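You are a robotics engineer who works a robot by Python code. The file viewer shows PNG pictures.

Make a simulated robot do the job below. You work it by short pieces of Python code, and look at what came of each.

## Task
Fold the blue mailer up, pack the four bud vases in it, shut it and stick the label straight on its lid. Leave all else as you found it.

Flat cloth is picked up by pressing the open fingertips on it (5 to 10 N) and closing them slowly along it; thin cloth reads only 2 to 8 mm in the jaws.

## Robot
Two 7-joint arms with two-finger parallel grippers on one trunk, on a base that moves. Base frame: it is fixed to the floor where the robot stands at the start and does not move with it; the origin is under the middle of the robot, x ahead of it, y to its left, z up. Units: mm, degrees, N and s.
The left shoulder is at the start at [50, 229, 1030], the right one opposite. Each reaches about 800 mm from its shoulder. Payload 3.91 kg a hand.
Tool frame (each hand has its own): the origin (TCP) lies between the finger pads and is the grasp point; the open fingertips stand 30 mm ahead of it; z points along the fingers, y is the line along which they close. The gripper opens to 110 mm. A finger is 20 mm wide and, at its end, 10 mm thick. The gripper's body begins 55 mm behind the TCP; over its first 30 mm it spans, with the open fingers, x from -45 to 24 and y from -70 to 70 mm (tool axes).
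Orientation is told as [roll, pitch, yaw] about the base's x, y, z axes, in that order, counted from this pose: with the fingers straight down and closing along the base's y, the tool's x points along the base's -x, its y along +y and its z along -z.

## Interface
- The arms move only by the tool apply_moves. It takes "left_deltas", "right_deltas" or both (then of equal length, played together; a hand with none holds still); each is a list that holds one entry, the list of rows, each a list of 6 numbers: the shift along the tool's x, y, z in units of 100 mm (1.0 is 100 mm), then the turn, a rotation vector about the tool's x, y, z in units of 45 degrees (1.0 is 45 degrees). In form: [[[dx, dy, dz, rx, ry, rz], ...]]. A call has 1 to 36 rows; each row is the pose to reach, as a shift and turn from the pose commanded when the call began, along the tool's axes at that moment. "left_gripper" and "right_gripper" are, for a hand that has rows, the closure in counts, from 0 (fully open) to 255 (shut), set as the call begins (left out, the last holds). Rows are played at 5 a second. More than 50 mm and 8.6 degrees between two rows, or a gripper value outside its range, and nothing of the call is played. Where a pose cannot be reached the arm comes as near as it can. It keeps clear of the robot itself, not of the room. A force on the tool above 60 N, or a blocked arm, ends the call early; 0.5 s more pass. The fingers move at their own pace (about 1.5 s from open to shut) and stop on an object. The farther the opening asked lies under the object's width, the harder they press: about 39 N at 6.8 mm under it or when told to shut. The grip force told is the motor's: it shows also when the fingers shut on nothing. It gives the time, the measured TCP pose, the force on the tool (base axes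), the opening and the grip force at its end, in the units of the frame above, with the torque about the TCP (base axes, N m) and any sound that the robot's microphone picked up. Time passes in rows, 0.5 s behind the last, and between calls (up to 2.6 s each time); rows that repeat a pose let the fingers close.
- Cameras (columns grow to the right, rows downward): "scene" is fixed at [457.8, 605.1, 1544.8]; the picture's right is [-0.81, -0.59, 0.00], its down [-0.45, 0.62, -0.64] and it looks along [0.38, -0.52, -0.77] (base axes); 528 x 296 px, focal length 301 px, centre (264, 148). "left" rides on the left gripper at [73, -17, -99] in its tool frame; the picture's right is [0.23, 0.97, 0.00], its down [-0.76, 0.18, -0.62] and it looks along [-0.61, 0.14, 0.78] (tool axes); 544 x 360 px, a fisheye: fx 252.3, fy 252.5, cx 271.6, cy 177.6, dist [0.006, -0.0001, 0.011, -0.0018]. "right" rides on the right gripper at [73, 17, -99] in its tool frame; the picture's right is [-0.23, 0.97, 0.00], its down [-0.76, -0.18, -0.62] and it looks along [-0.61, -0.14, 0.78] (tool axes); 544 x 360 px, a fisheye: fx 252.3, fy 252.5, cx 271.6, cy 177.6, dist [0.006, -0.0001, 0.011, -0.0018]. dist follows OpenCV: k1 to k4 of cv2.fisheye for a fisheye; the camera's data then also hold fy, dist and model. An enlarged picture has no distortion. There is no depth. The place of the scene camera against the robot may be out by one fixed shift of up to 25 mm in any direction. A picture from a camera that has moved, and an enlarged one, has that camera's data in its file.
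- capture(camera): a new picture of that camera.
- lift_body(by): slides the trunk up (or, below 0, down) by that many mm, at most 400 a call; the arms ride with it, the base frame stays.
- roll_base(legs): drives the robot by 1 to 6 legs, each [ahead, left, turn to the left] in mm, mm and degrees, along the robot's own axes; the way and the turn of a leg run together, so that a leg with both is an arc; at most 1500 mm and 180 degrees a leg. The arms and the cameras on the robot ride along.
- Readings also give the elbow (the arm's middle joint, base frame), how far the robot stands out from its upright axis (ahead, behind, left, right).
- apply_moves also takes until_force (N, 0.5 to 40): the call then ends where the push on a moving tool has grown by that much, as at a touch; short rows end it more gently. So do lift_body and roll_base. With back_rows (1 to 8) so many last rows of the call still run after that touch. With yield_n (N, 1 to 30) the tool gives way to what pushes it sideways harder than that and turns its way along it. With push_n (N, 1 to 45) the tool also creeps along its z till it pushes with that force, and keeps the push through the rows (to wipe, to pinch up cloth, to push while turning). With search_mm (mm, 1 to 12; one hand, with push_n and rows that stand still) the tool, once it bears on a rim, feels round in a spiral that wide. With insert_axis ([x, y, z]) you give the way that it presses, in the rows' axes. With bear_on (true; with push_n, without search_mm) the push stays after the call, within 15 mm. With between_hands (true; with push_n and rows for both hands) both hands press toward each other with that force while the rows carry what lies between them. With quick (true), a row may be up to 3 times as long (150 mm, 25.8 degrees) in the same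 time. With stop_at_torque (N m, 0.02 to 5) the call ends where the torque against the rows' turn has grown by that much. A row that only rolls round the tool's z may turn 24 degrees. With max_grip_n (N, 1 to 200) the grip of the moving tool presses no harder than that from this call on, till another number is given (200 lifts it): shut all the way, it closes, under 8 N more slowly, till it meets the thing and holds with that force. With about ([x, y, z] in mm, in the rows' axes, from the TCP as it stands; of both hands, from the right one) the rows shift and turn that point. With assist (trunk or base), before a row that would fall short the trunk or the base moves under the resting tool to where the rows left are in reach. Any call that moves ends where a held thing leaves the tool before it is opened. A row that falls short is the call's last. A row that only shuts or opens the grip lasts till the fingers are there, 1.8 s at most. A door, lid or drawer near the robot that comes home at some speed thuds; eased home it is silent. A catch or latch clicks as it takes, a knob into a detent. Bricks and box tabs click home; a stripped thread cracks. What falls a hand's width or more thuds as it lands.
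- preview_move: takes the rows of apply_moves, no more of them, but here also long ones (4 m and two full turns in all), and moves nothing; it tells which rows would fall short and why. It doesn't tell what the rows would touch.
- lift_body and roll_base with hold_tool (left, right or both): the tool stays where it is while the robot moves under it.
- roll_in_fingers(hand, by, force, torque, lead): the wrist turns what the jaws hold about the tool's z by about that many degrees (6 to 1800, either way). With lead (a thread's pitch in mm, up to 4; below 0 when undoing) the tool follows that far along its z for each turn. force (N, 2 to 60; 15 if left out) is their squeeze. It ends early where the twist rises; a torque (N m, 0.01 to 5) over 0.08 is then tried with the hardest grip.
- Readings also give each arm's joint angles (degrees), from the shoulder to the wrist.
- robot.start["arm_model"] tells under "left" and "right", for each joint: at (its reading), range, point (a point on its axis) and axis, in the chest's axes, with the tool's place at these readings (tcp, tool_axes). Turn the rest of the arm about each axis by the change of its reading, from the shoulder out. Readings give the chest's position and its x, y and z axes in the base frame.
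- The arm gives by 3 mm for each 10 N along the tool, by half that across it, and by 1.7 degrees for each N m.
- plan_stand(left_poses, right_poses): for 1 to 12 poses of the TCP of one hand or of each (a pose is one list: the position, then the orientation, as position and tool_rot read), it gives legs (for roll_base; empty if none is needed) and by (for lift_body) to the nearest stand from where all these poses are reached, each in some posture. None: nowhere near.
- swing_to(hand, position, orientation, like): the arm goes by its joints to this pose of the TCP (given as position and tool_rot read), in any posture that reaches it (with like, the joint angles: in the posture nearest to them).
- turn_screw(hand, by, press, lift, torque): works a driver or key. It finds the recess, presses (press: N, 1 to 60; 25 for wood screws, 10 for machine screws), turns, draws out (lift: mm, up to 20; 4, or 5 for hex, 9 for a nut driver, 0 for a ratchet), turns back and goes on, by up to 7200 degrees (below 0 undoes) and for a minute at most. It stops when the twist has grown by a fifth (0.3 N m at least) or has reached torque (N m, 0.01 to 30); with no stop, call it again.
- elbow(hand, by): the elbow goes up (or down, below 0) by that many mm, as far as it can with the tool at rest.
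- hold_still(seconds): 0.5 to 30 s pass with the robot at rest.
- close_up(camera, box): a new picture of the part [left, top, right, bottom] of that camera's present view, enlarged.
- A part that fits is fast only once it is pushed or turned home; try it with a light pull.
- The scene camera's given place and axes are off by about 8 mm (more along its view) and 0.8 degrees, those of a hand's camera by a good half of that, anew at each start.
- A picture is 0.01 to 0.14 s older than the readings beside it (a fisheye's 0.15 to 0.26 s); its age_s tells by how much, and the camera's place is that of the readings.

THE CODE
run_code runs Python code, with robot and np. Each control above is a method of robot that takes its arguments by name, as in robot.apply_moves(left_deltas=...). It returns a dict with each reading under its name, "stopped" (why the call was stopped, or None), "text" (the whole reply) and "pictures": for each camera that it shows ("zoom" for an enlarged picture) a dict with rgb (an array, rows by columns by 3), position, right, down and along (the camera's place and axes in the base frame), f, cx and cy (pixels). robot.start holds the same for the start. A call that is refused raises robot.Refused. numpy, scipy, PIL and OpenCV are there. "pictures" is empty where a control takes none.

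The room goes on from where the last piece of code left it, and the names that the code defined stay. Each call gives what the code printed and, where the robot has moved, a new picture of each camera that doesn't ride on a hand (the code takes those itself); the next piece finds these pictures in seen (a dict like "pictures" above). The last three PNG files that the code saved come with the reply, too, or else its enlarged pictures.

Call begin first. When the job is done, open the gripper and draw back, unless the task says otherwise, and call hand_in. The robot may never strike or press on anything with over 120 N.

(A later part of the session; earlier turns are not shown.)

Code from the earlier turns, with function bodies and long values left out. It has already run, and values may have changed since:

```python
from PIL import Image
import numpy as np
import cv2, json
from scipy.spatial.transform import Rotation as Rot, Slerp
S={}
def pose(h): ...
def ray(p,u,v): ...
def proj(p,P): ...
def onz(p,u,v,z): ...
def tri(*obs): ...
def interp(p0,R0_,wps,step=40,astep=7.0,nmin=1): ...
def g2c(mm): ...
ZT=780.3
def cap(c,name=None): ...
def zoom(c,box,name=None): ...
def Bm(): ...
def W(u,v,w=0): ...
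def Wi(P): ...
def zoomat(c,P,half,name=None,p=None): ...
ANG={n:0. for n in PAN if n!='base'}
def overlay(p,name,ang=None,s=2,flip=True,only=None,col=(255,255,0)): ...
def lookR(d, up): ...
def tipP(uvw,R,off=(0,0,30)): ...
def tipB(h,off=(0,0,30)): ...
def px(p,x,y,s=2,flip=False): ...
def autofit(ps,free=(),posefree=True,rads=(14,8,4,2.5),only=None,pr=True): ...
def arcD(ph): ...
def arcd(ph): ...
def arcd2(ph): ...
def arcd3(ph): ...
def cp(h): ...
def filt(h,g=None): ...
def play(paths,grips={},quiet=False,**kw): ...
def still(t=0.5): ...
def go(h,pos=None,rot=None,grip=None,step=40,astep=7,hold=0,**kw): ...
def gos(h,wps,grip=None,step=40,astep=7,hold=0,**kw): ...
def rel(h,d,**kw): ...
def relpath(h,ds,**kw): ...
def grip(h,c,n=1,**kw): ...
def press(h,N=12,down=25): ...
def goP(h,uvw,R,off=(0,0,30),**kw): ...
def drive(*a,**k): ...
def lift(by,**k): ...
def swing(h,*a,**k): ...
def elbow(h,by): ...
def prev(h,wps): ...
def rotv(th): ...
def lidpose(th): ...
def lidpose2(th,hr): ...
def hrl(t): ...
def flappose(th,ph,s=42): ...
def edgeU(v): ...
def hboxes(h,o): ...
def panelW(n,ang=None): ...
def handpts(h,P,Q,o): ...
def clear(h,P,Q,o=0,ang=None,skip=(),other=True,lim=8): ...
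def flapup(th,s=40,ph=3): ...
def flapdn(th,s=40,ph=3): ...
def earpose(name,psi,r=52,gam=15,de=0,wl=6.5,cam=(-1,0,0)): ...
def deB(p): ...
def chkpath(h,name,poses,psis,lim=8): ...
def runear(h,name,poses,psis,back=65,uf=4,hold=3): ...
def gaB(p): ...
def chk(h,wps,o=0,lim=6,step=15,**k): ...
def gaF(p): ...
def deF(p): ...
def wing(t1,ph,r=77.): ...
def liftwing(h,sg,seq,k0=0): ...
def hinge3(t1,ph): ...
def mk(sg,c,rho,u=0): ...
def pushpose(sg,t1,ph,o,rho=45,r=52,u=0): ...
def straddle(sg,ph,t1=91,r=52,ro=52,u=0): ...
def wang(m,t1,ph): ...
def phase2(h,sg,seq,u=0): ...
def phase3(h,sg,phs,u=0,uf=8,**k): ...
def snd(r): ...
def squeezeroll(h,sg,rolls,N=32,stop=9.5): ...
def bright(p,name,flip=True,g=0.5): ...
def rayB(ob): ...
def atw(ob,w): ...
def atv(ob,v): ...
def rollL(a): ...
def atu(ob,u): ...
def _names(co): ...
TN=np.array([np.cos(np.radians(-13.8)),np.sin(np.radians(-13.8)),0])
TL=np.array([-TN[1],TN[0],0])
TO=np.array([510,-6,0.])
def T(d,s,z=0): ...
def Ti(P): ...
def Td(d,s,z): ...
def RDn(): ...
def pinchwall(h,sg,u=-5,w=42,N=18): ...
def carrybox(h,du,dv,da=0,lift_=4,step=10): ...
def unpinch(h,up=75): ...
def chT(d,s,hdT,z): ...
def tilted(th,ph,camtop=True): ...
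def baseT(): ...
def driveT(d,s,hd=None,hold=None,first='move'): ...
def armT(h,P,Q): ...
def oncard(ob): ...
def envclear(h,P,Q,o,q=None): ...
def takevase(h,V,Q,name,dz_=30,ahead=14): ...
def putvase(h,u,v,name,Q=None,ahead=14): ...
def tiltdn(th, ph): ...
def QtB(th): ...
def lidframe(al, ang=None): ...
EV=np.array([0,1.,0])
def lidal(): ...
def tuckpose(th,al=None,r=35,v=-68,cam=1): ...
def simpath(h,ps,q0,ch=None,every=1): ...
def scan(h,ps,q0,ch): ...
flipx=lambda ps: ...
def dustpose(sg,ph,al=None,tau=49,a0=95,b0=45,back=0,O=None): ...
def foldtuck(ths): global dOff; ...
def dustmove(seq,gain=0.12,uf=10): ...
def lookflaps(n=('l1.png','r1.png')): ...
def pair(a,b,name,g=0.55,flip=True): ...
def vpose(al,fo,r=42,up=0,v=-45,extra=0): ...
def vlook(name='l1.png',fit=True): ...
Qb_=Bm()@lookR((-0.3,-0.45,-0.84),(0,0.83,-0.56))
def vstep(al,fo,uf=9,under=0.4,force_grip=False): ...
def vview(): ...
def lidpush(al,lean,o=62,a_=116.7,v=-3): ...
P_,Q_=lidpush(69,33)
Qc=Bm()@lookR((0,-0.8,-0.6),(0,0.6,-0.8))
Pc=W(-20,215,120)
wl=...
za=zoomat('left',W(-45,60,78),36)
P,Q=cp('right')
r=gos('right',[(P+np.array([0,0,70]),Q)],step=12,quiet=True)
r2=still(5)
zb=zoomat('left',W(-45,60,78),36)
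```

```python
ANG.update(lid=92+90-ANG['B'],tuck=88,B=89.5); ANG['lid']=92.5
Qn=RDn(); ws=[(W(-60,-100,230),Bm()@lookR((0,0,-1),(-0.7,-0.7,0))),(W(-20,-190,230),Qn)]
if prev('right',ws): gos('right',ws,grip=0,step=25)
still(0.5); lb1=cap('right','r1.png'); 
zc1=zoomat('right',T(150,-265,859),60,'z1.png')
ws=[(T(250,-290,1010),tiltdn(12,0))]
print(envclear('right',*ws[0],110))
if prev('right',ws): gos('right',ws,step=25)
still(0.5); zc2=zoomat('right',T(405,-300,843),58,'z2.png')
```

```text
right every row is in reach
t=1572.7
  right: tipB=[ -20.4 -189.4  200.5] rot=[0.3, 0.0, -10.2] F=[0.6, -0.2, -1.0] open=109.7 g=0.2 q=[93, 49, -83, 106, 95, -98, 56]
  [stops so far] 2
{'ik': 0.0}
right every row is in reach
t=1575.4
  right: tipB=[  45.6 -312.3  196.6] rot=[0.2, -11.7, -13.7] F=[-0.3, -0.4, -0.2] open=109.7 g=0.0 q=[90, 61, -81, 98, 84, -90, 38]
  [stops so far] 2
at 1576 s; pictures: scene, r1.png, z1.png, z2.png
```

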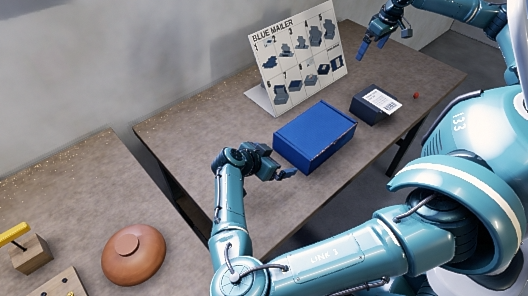

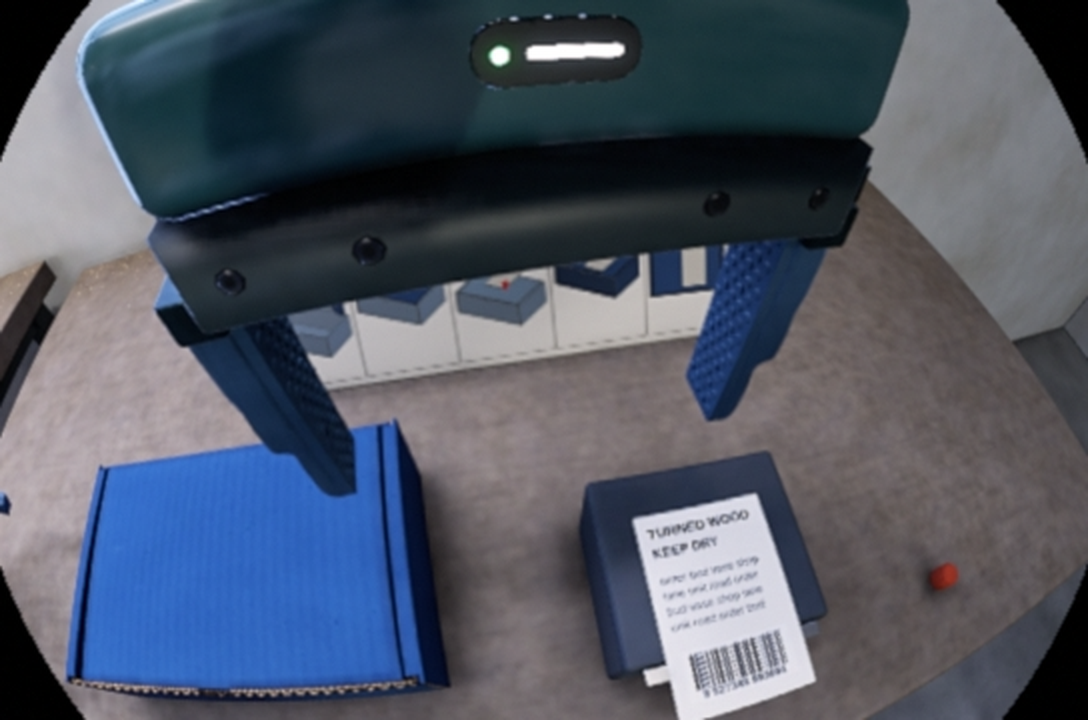

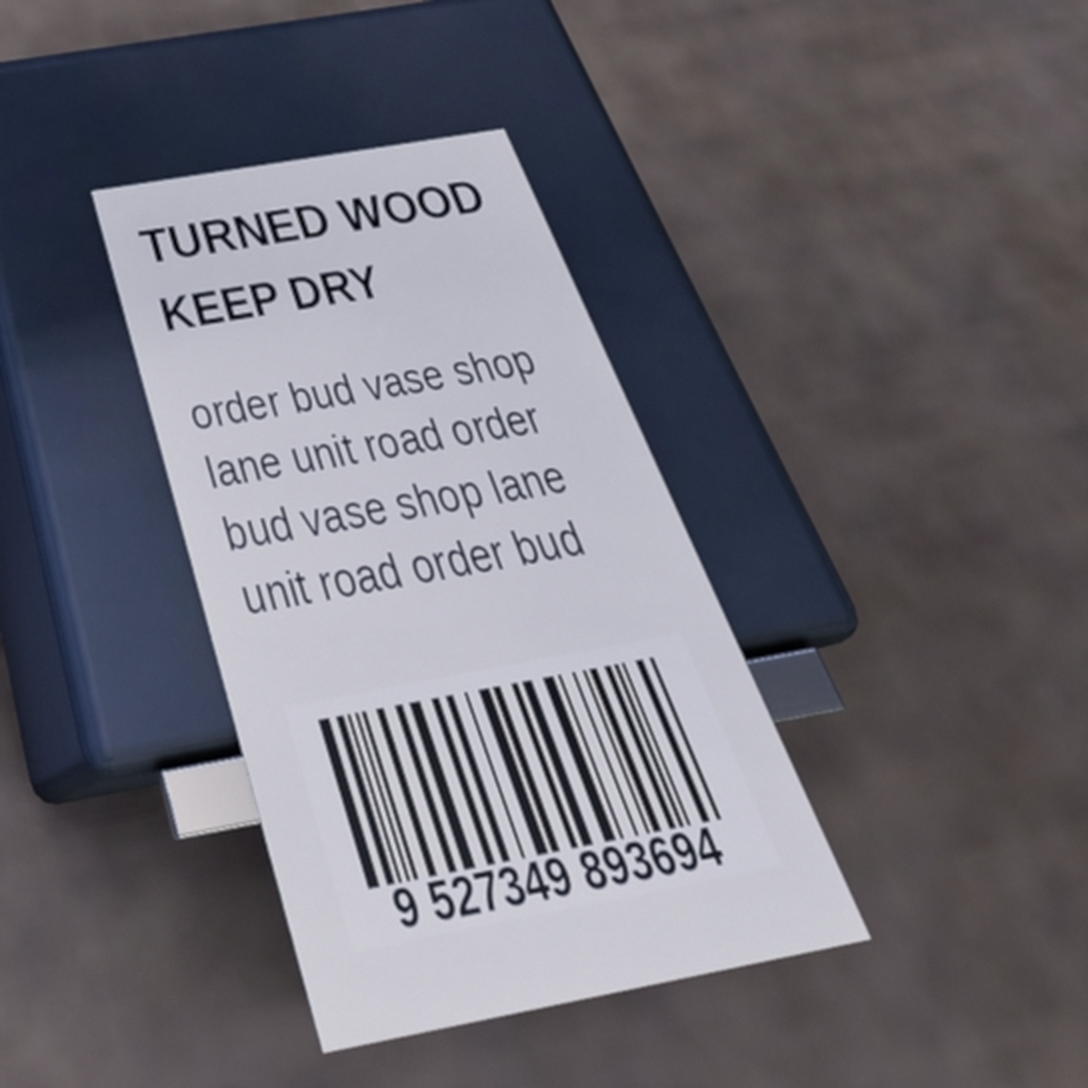

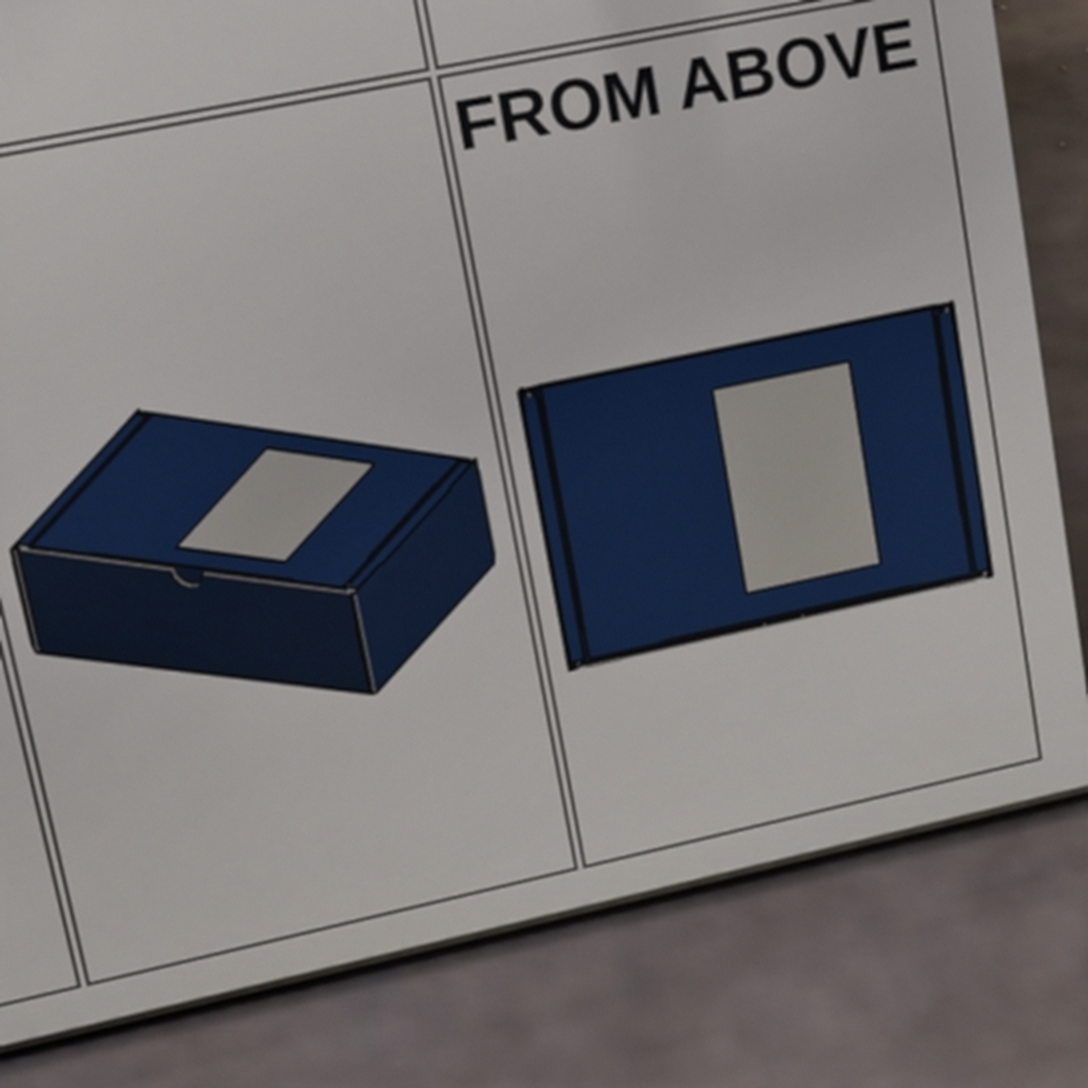

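```python
Hh=cv2.getPerspectiveTransform(np.float32([[519,390],[953,302],[991,575],[569,670]]),np.float32([[78,120],[78,-120],[-78,-120],[-78,120]]))
LC=cv2.perspectiveTransform(np.float32([[[713,389],[849,362],[880,563],[747,593]]]),Hh)[0]; print(LC.round(1),LC.mean(0))
ws=[(T(90,-330,985),lookR((0,0,-1),Td(-0.85,-0.5,0)))]
if prev('right',ws): gos('right',ws,step=25)
still(0.5); zc3=zoomat('right',T(140,-265,859),75,'z1.png'); zs=zoom('scene',[345,75,410,130],'z2.png')
for xy in [(92,190),(504,128),(871,939),(323,1053)]: print(Ti(onz(*px(zc1,*xy,2,True),859)))
```

```text
[[ 57.5  18. ]
 [ 57.  -57.8]
 [-57.2 -58.4]
 [-57.5  17.4]] [ -0.05 -20.19]
right every row is in reach
t=1577.8
  right: tipB=[-122.  -341.6  173.4] rot=[0.3, -0.1, 16.6] F=[0.2, 0.4, 0.5] open=109.7 g=0.0 q=[85, 85, -79, 123, 93, -95, 10]
  [stops so far] 2
[ 194.77 -222.06  859.  ]
[ 193.99 -297.29  859.  ]
[  81.17 -295.89  859.  ]
[  82.04 -220.59  859.  ]
at 1578 s; pictures: scene, z1.png, z2.png
```

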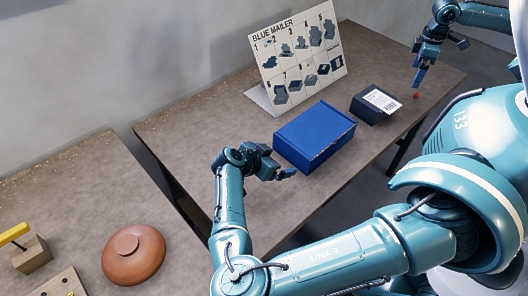

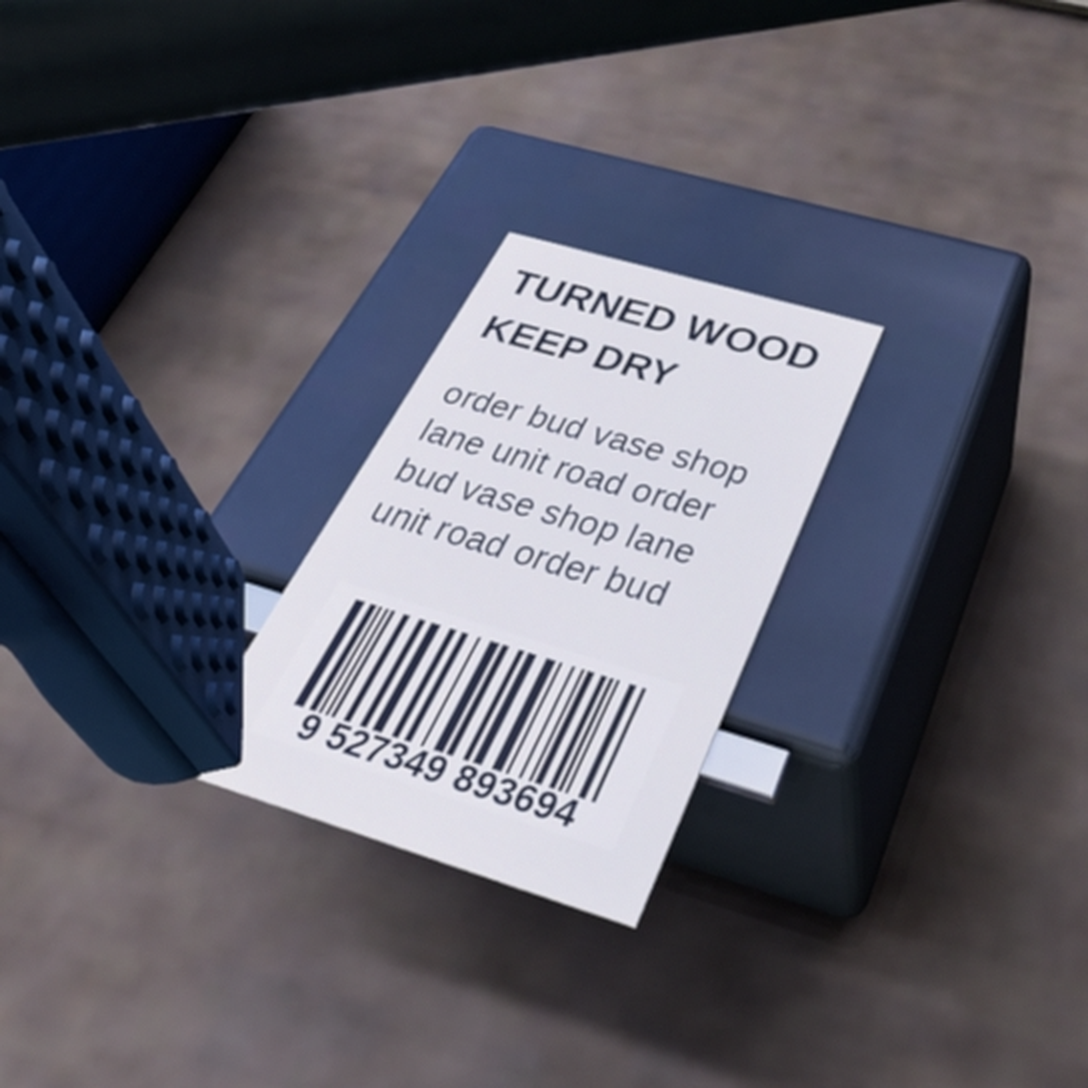

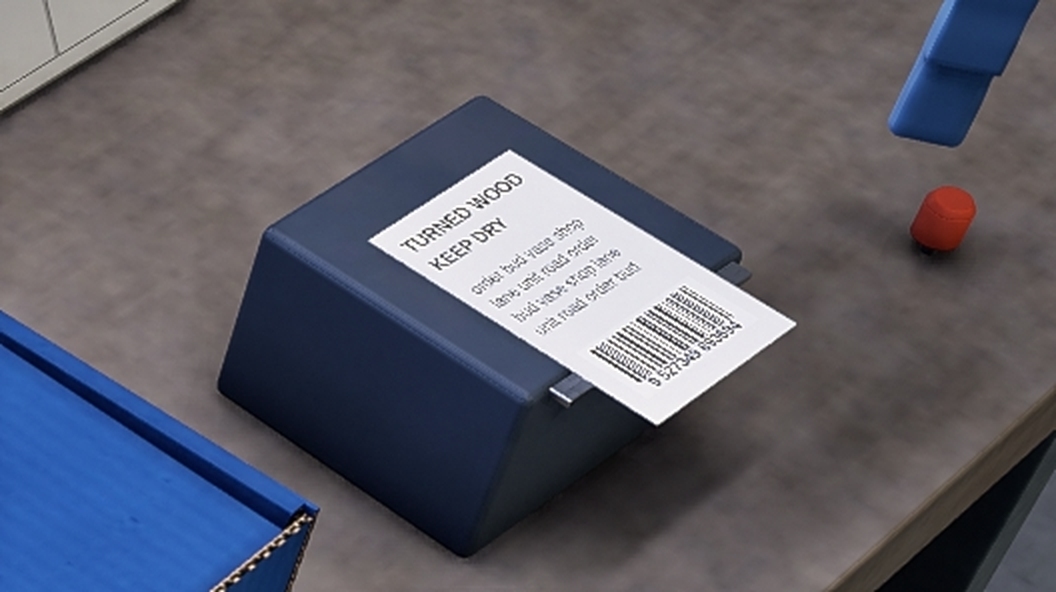

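```python
f1=lambda x,y:px(zc1,x,y,2,True); f3=lambda x,y:px(zc3,x,y,2,True); fs=lambda x,y:px(zs,x,y,2)
LB={}
for n,obs in dict(FL=[f1(92,190),f3(509,232),fs(369,240)],FR=[f1(504,128),f3(884,326),fs(510,150)],NR=[f1(871,939),f3(637,928),fs(797,324)],NL=[f1(323,1053),fs(657,425)],plateR=[f1(843,709),f3(774,797),fs(751,274)],plateL=[f1(176,839),fs(569,404)]).items():
    X,e=tri(*obs); LB[n]=X; print(n,Ti(X).round(1),e, Ti(tri(*obs[:2])[0]).round(1))
print('size',np.linalg.norm(LB['FL']-LB['FR']),np.linalg.norm(LB['FR']-LB['NR']))
d=(LB['FL']+LB['FR']-LB['NL']-LB['NR']); print('dir',np.degrees(np.arctan2(d[1],d[0])),np.degrees(np.arctan2(d[2],np.hypot(*d[:2]))))
autofit([lb1],free=(),rads=(6,4,2.5)); overlay(lb1,'r1.png',only=['lid','L','R','F','B']);
```

```text
FL [ 195.2 -223.7  854.4] [1.2, 0.6, 0.8] [ 196.3 -223.3  852.9]
FR [ 194.4 -300.   854.5] [1.1, 0.4, 0.8] [ 195.3 -299.9  853.5]
NR [  79.9 -298.9  853.8] [0.8, 0.2, 0.7] [  80.2 -298.7  853.3]
NL [  80.8 -222.3  853.9] [0.8, 0.8] [  80.8 -222.3  853.9]
plateR [ 104.4 -310.7  852.5] [0.6, 0.2, 0.5] [ 104.7 -310.6  852.2]
plateL [ 105.2 -210.5  852.5] [0.8, 0.8] [ 105.2 -210.5  852.5]
size 76.27505796698875 114.54140465091919
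dir -14.424153581370717 0.29632829495936425
fit [701.76 -32.8 ] -10.57 {} n 215 med 0.2
at 1578 s; pictures: r1.png
```

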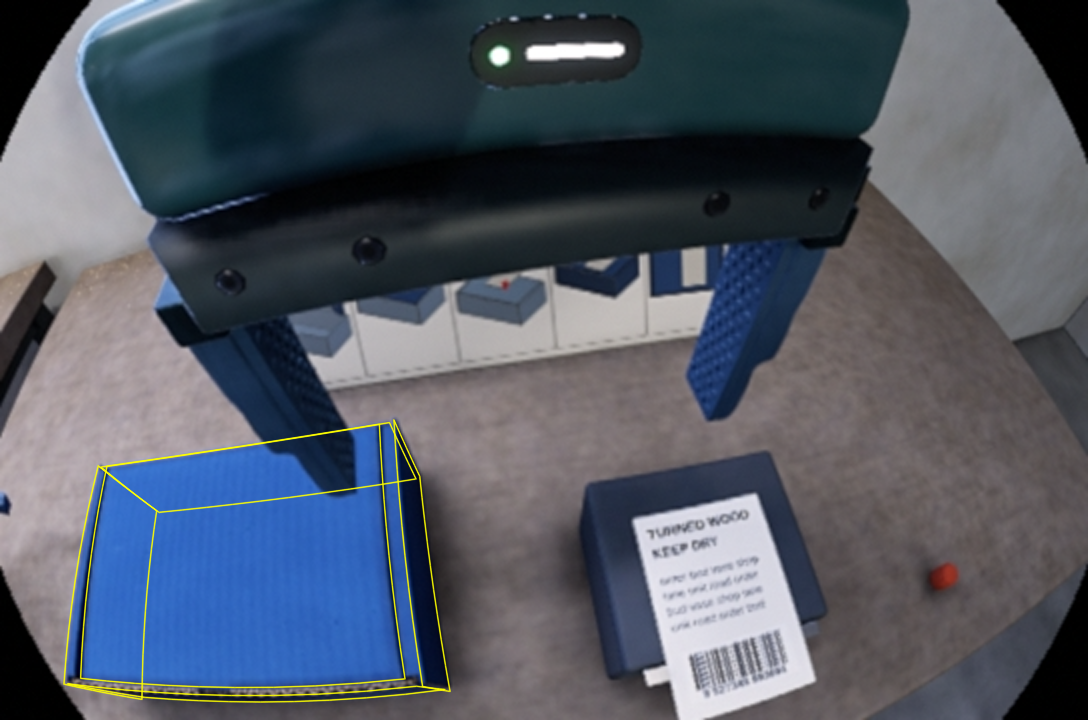

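```python
gos('left',[(W(-20,260,170),Qc)],step=20,quiet=True)
driveT(-390,20,None)
la=np.radians(-14.42); LU=np.array([np.cos(la),np.sin(la),0]); LV=np.array([-LU[1],LU[0],0])
LN=(LB['NL']+LB['NR'])/2; LN[2]=854.0
QLb=lookR(LU,-LV)
def labpose(depth): return (LN+LU*(depth-30),QLb)
ws=[(T(40,-300,960),lookR(Td(0.5,0,-0.87),Td(-0.3,-0.95,0))),(T(0,-270,900),lookR(Td(0.9,0,-0.4),Td(0,-1,0))),labpose(-35)]
simpath('right',interp(*cp('right'),ws+[labpose(19)],40,15),S['right_joint angles'],every=3)
for P_,Q_ in interp(*cp('right'),ws+[labpose(19)],40,15):
    X=handpts('right',P_,Q_,24); Xt=np.c_[(X-TO)@TN,(X-TO)@TL,X[:,2]]; m=Xt[:,0]>15; print(Ti(P_).round(),'lowest over table',round(Xt[m,2].min()-ZT) if m.any() else None)
prev('right',ws+[labpose(19)])
```

```text
baseT [-392.32   19.69    2.  ] None [] chest z 1145.8
   left T [ 33.72 272.72 950.8 ] elbow [-248.99  541.64 1103.  ] [67, 71, -77, 100, 133, -62, -77] 110.0
   right T [ -33.26 -332.43  984.  ] elbow [-272.68 -510.58 1146.  ] [85, 84, -79, 123, 93, -95, 10] 109.7
   right [81, 84, -76, 125, 86, -91, 2] e 0.0 m 19 elbow [-490. -503.  362.]
   right [65, 83, -68, 130, 63, -70, -22] e 0.0 m 14 elbow [-491. -503.  349.]
   right [21, 85, -67, 141, -26, -60, 13] e 0.0 m 3 elbow [-520. -504.  324.]
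   right [2, 63, -53, 118, -68, -60, 28] e 0.0 m 26 elbow [-527. -465.  209.]
   right [4, 60, -50, 114, -66, -55, 26] e 0.0 m 30 elbow [-520. -457.  197.]
[ -15. -324.  978.] lowest over table 257
[   3. -316.  972.] lowest over table 166
[  22. -308.  966.] lowest over table 150
[  40. -300.  960.] lowest over table 142
[  27. -290.  940.] lowest over table 122
[  13. -280.  920.] lowest over table 104
[  -0. -270.  900.] lowest over table 87
[   8. -265.  877.] lowest over table 69
[  15. -260.  854.] lowest over table 45
[  42. -260.  854.] lowest over table 45
[  69. -260.  854.] lowest over table 45
right every row is in reach
at 1581 s; pictures: scene
```

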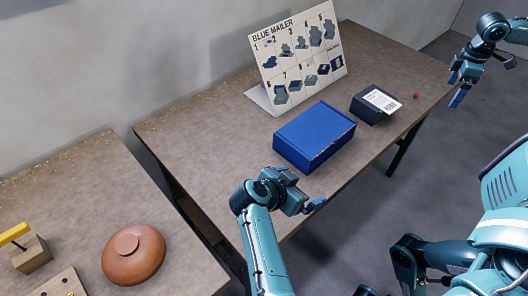

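```python
ws=[(T(70,-290,990),lookR(Td(0.5,0,-0.87),Td(-0.3,-0.95,0))),(T(70,-270,950),lookR(Td(0.9,0,-0.4),Td(0,-1,0))),(T(25,-262,895),QLb),labpose(-35)]
if prev('right',ws+[labpose(19)]):
    gos('right',ws[:1],grip=g2c(24),step=15,hold=3,quiet=True,max_grip_n=200); gos('right',ws[1:3],step=15,quiet=True); print(S['right_opening']); gos('right',ws[3:],step=8,until_force=4); still(0.5)
    pr_=cap('right'); 
    def drawpts(p,name,polys,flip=True):
        im=cv2.resize(np.asarray(p['rgb']).astype(np.uint8),None,fx=2,fy=2,interpolation=cv2.INTER_CUBIC)
        for P in polys:
            P=np.vstack([np.linspace(P[i],P[(i+1)%len(P)],10) for i in range(len(P))]); uv=(proj(p,P)+0.5)*2-0.5
            cv2.polylines(im,[np.round(uv*16).astype(np.int32)],True,(255,0,0),1,cv2.LINE_AA,4)
        Image.fromarray(im[::-1,::-1] if flip else im).save(name)
    LP_=np.array([LN+LV*38.1,LN-LV*38.1,LN-LV*38.1+LU*114.5,LN+LV*38.1+LU*114.5])
    drawpts(pr_,'r1.png',[LP_]); print(Wi(np.array(S['right_elbow'])))
```

```text
right every row is in reach
24.2
t=1588.7
  right: tipB=[-161.4 -273.5   74.9] rot=[-90.0, 0.0, 75.8] F=[1.3, -0.5, 0.7] open=24.2 g=0.1 q=[39, 68, -103, 120, -64, -79, 36]
  [stops so far] 2
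[-462.09 -479.81  262.  ]
at 1589 s; pictures: scene, r1.png
```

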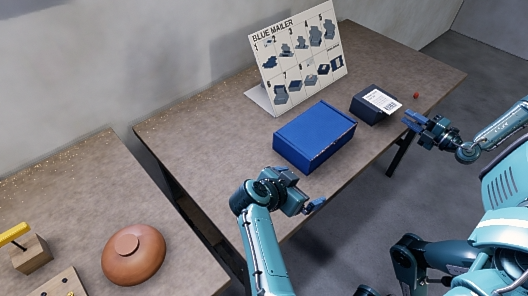

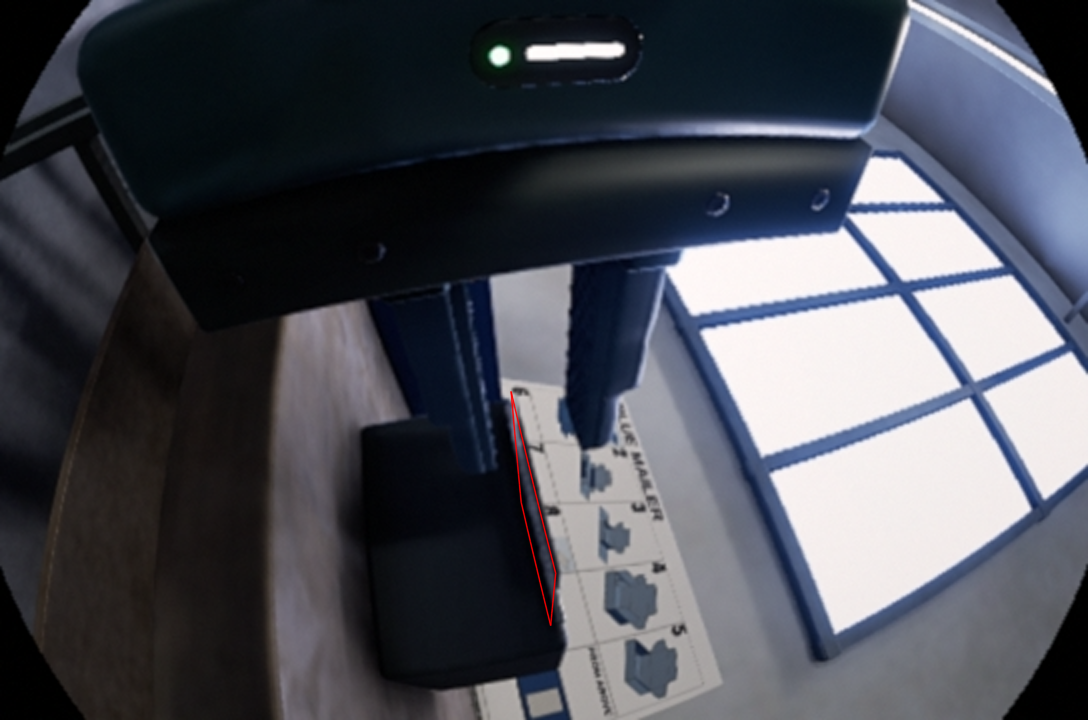

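```python
zq=zoomat('right',LN,55); x=zq['rgb'].astype(float); zq2=dict(zq); zq2['rgb']=(np.clip(x/np.percentile(x,97),0,1)**0.5*255).astype(np.uint8); drawpts(zq2,'z1.png',[np.array([c_+np.array([0,0,3]) for c_ in LP_[:2]])])
r=gos('right',[labpose(-10)],step=5,until_force=3,quiet=True); still(0.5)
r=gos('right',[labpose(19)],step=3,until_force=2,quiet=True); still(0.5); print(r['stopped'],Ti(pose('right')[0]+pose('right')[1][:,2]*30))
zq3=zoomat('right',LN+LU*8,65); bright(zq3,'z2.png'); zs=zoom('scene',[360,80,425,135],'z3.png')
```

```text
None [  99.26 -261.64  854.  ]
at 1594 s; pictures: scene, z1.png, z2.png, z3.png
```

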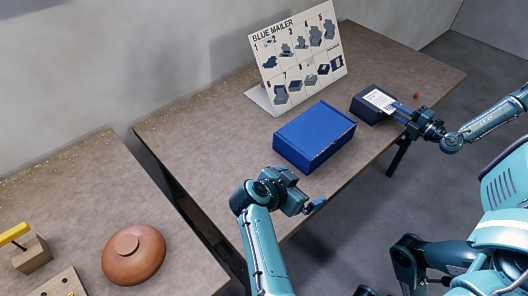

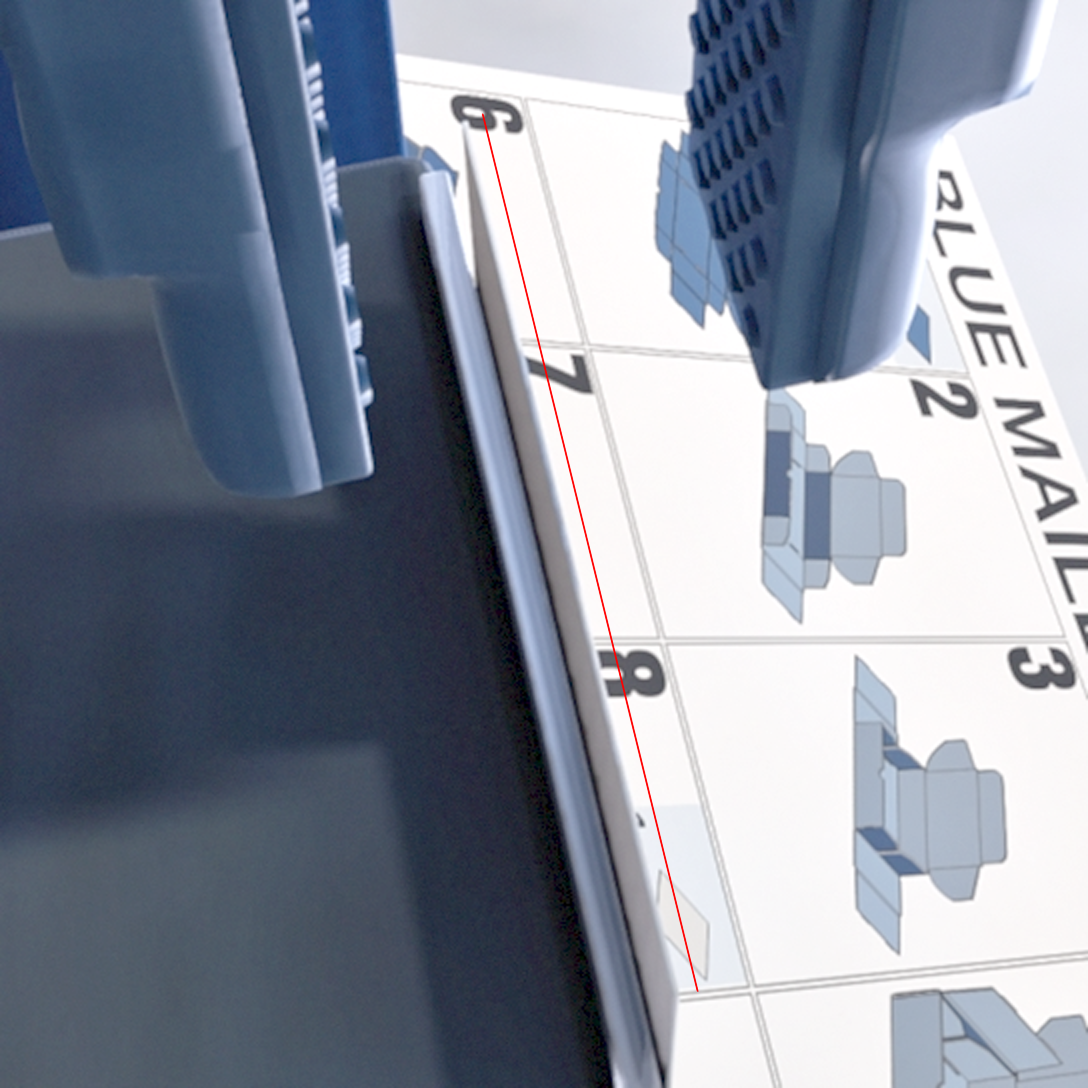

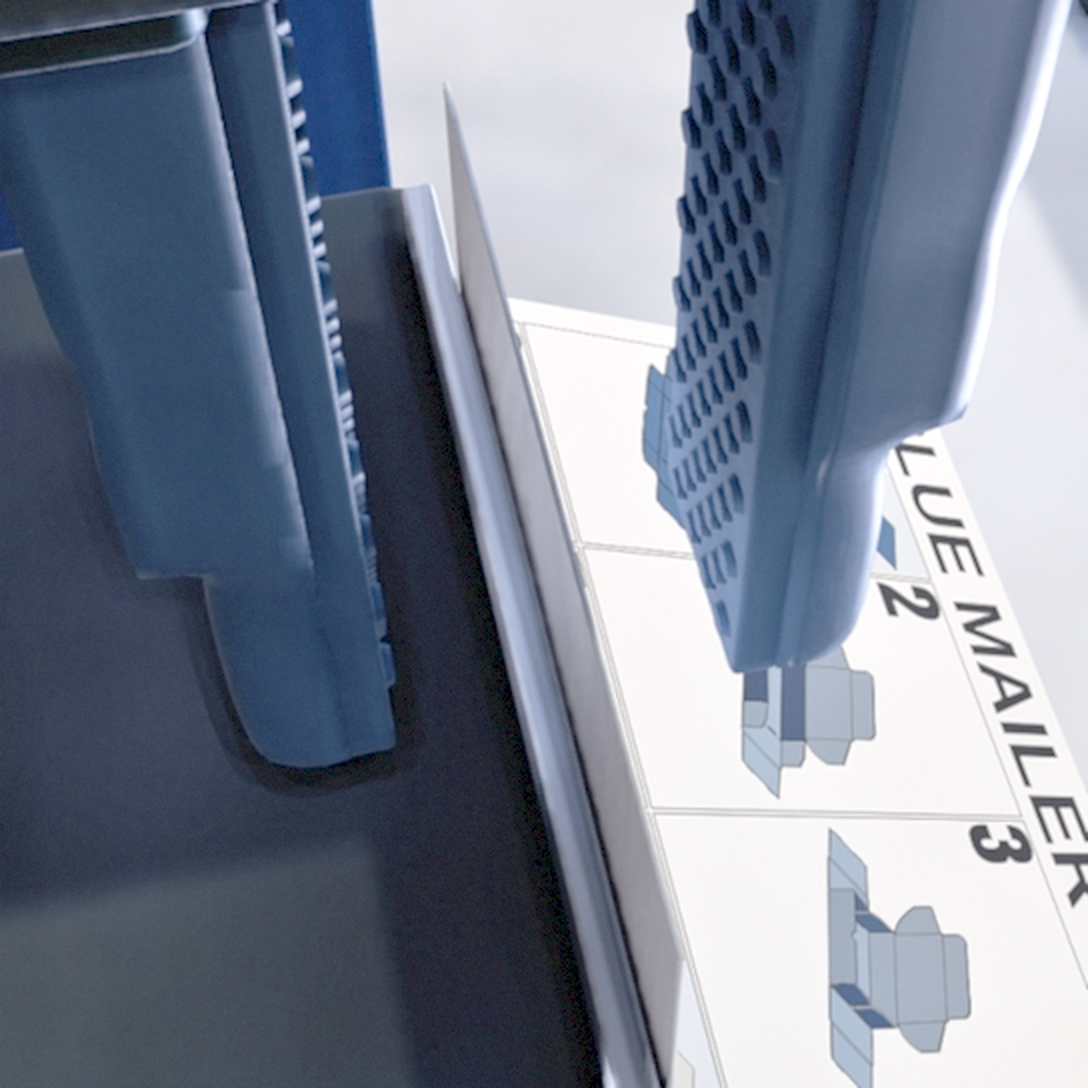

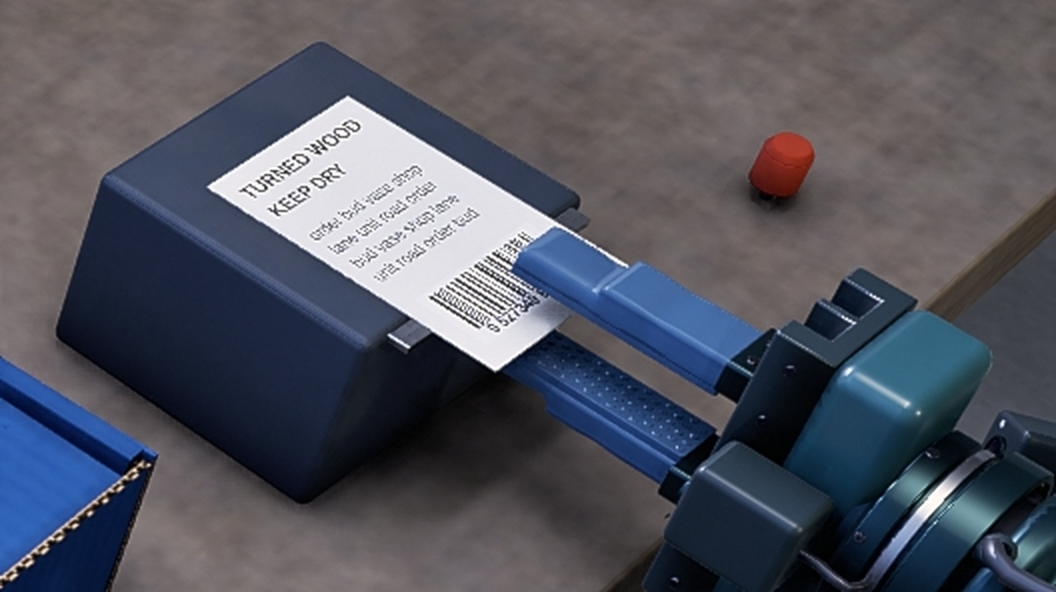

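```python
P,Q=cp('right'); P=P+np.array([0,0,0.7])
r=play({'right':[(P,Q)]*8},{'right':255},quiet=True,max_grip_n=20); r2=still(1); print(S['right_opening'],S['right_grasp_force'],r2['right_mean force'],snd(r),snd(r2))
GP=cp('right'); LIH=(LP_-GP[0])@GP[1]; print(LIH.round(1))
for d_ in ((-1,2),(-3,5),(-6,10)):
    r=gos('right',[(GP[0]+LU*d_[0]+np.array([0,0,d_[1]]),GP[1])],step=0.8,until_force=8,quiet=True); r2=still(0.5); print(d_,r['stopped'],r2['right_mean force'],S['right_opening'],snd(r),snd(r2))
    if r['stopped']: break
zq3=zoomat('right',LN+LU*30,75); bright(zq3,'z2.png'); zs=zoom('scene',[345,70,425,135],'z3.png')
```

```text
0.0 16.6 [0.32, 0.13, 0.89] [] []
[[-38.5   0.7  10.9]
 [ 37.7   0.7  10.9]
 [ 37.7   0.7 125.4]
 [-38.5   0.7 125.4]]
(-1, 2) None [-0.4, -0.18, -0.18] 0.0 [] []
(-3, 5) None [-0.37, 0.04, 0.1] 0.0 [] []
(-6, 10) None [0.09, -0.38, 0.29] 0.0 [] []
at 1603 s; pictures: scene, z2.png, z3.png
```

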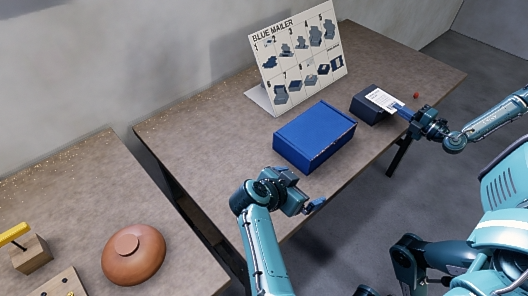

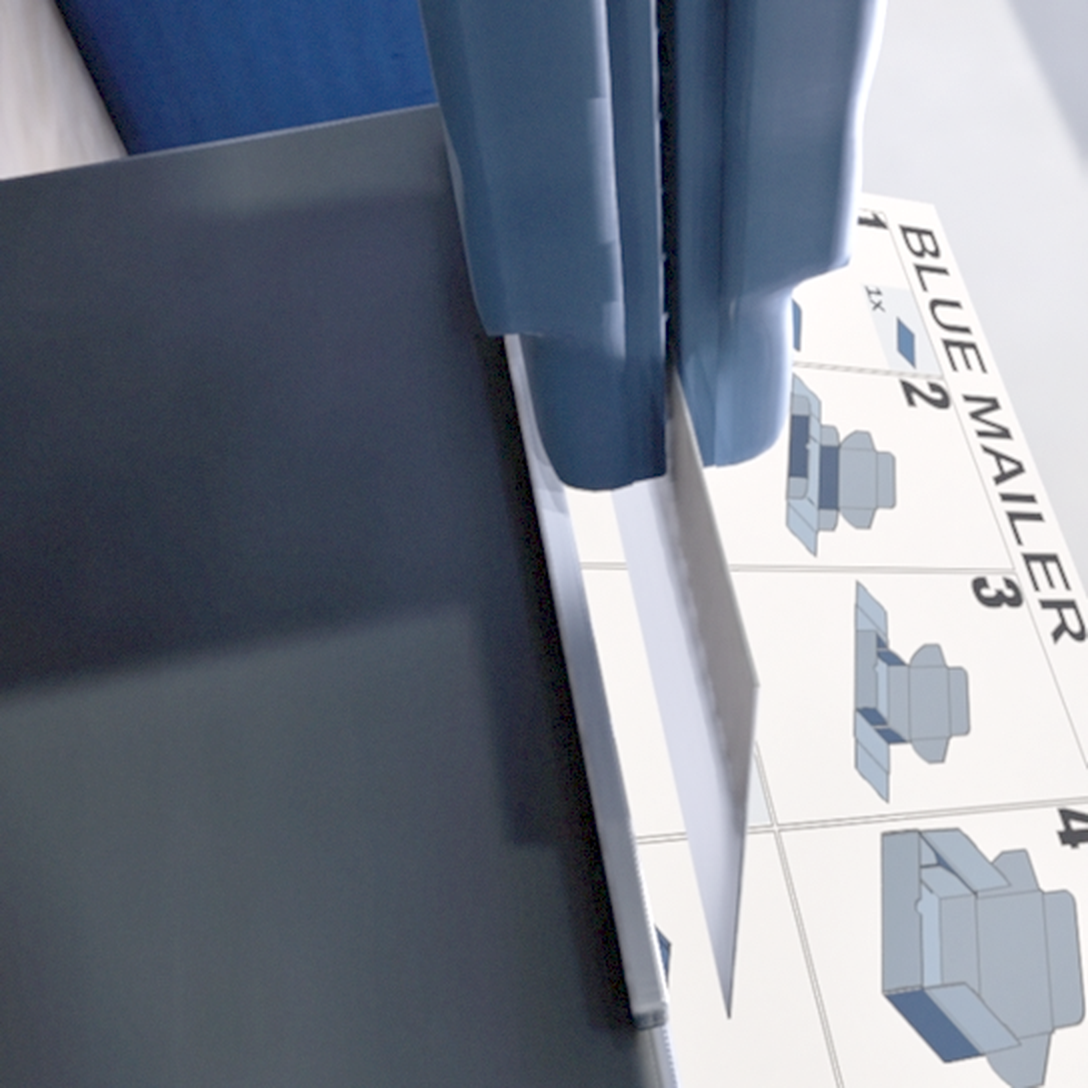

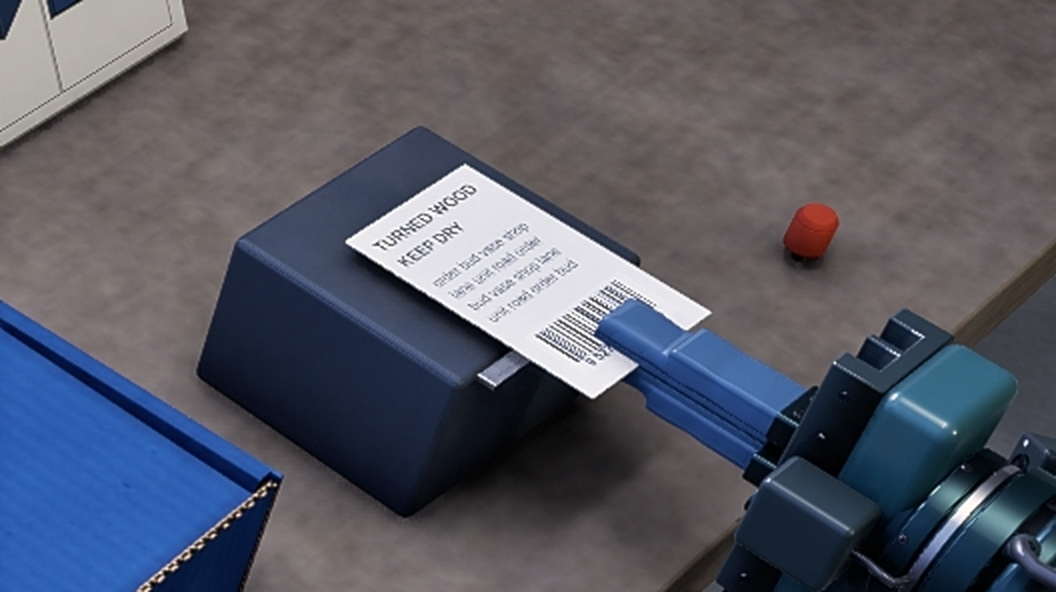

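```python
Pm,Qm=pose('right')
for n,obs in dict(NR=[px(zq3,757,686,2,True),px(zs,711,313)],FR=[px(zq3,730,1017,2,True),px(zs,465,165)]).items():
    X,e=tri(*obs); print(n,((X-Pm)@Qm).round(1),e)
def onplane(ob,P0,n):
    o,d=ray(*ob); return o+d*((P0-o)@n)/(d@n)
print([((onplane(px(zs,*xy),Pm,Qm[:,1])-Pm)@Qm).round(1) for xy in [(591,399),(711,313),(465,165),(345,242)]])
P,Q=cp('right'); gos('right',[(P+np.array([0,0,55]),Q)],step=8); still(0.5); zq3=zoomat('right',cp('right')[0]+Q[:,2]*60+Q[:,0]*20,75); bright(zq3,'z2.png')
```

```text
NR [37.6  1.6  9.6] [0.3, 0.3]
FR [ 37.9   1.3 124. ] [0.6, 0.6]
[array([-41.4,  -0. ,   8.9]), array([35.1, -0. ,  8.8]), array([ 35.3,  -0. , 122.9]), array([-40.9,  -0. , 122.8])]
t=1605.1
  right: tipB=[-114.6 -275.   138.5] rot=[-89.9, 0.0, 75.4] F=[0.8, 0.2, 0.4] open=0.0 g=16.6 q=[49, 72, -98, 126, -52, -71, 29]
  [stops so far] 2
at 1606 s; pictures: scene, z2.png
```

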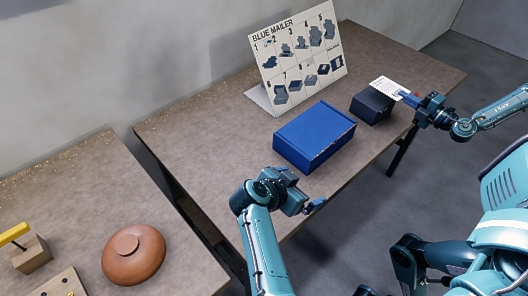

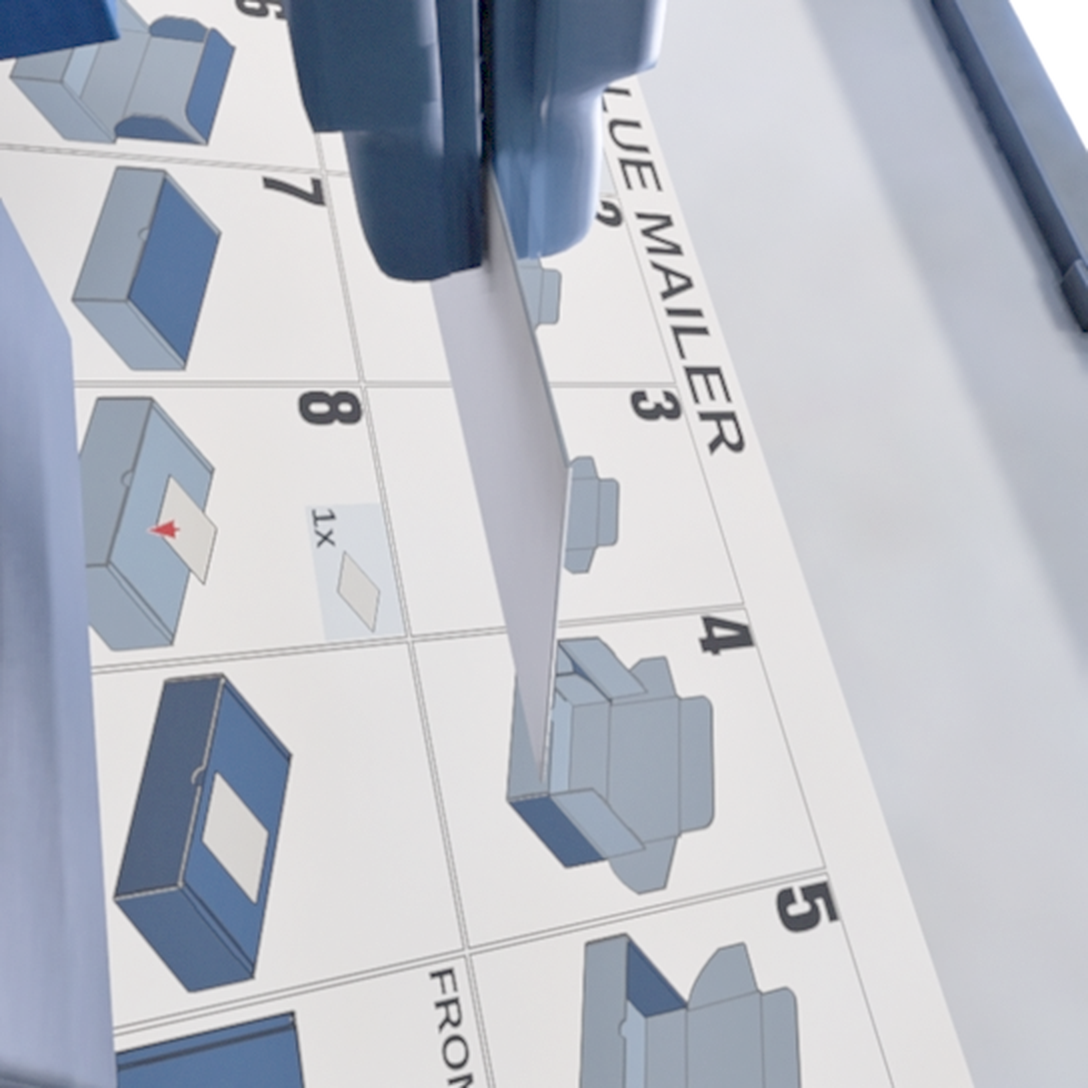

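```python
LIH=np.array([[-38.5,0.7,9.8],[37.7,0.7,9.8],[37.7,0.7,124.3],[-38.5,0.7,124.3]])
LOFF=np.zeros(3); LYAW=[0.]
def labplace(hgt,th=10.5):
    Q=Rot.from_euler('z',LYAW[0],degrees=True).as_matrix()@Bm()@lookR((np.cos(np.radians(th)),0,-np.sin(np.radians(th))),(0,-1,0))
    far=(LIH[2]+LIH[3])/2
    return W(57.2+LOFF[0],-20.2+LOFF[1],80.4+hgt)-Q@far,Q
P_,Q_=labplace(60); ws=[(P_-Bm()@np.array([60,0,0]),Q_)]
chk('right',ws,0,lim=12)
if prev('right',ws): gos('right',ws,step=15,quiet=True)
driveT(-325,20,None,hold='right')
Ql_=Bm()@lookR((0.0,-0.17,-0.985),(0,1,0))
wl=[(W(20,170,230),Bm()@lookR((0,-0.5,-0.87),(0,1,0))),(tipP((62,-20,190),Ql_),Ql_)]
for P_,Q_ in wl+[(tipP((58,-20,82),Ql_),Ql_)]: print(envclear('left',P_,Q_,0),armT('left',P_,Q_)[0])
chk('left',wl,110,lim=12); prev('left',wl+[(tipP((58,-20,82),Ql_),Ql_)]); prev('right',[labplace(60),labplace(0)])
```

```text
right clearance {}
right every row is in reach
baseT [-325.76   15.75    2.1 ] None [] chest z 1146.7
   left T [ 96.82 271.12 949.1 ] elbow [-183.46  539.41 1103.3 ] [67, 71, -77, 100, 133, -62, -77] 110.0
   right T [ 64.99  -7.62 945.1 ] elbow [ -39.83 -308.2   964.1 ] [51, 24, -97, 131, -32, -106, -3] 0.0
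{'ik': 0.0} [ 88.  42. -81.  82. 110. -77. -50.]
{'ik': 0.0} [ 95.  -1. -91.  44. 101. -85. -43.]
{'ik': 0.0} [ 85.  -1. -95.  45.  96. -76. -44.]
left clearance {}
left every row is in reach
right every row is in reach
at 1612 s; pictures: scene
```

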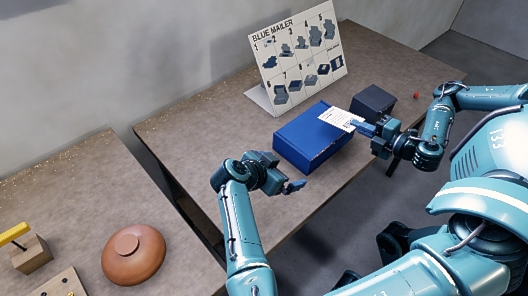

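```python
gos('right',[labplace(55),labplace(15)],step=8,quiet=True); still(0.5)
def labW(): 
    P,Q=pose('right'); return P+LIH@Q.T
TGT=lambda w=None: np.array([W(-57.2,17.9,76.7),W(-57.2,-58.3,76.7),W(57.2,-58.3,80.4),W(57.2,17.9,80.4)])
RIM=lambda: np.array([W(-78,120.1,81),W(-78,-120.1,81),W(78,-120.1,81),W(78,120.1,81)])
zsA=zoom('scene',[262,88,382,185]); drawpts(zsA,'z1.png',[labW(),TGT(),RIM()],flip=False)
Qw=Bm()@lookR((0,0.3,-0.95),(0,1,0))
wl=[(W(20,170,240),Bm()@lookR((0,-0.4,-0.9),(0,1,0))),(tipP((15,30,215),Bm()@lookR((0,0.1,-1),(0,1,0))),Bm()@lookR((0,0.1,-1),(0,1,0)))]
if not chk('left',wl,110,lim=12) and prev('left',wl): gos('left',wl,step=20)
still(0.5); plA=cap('left'); drawpts(plA,'l1.png',[labW(),TGT(),RIM()])
```

```text
left clearance {}
left every row is in reach
t=1619.0
  left: tipB=[ 15.4  31.1 217.7] rot=[0.1, 5.6, -100.6] F=[0.5, -0.2, -0.4] open=110.0 g=0.1 q=[100, 4, -94, 62, 98, -97, -32]
  [stops so far] 2
at 1619 s; pictures: scene, z1.png, l1.png
```

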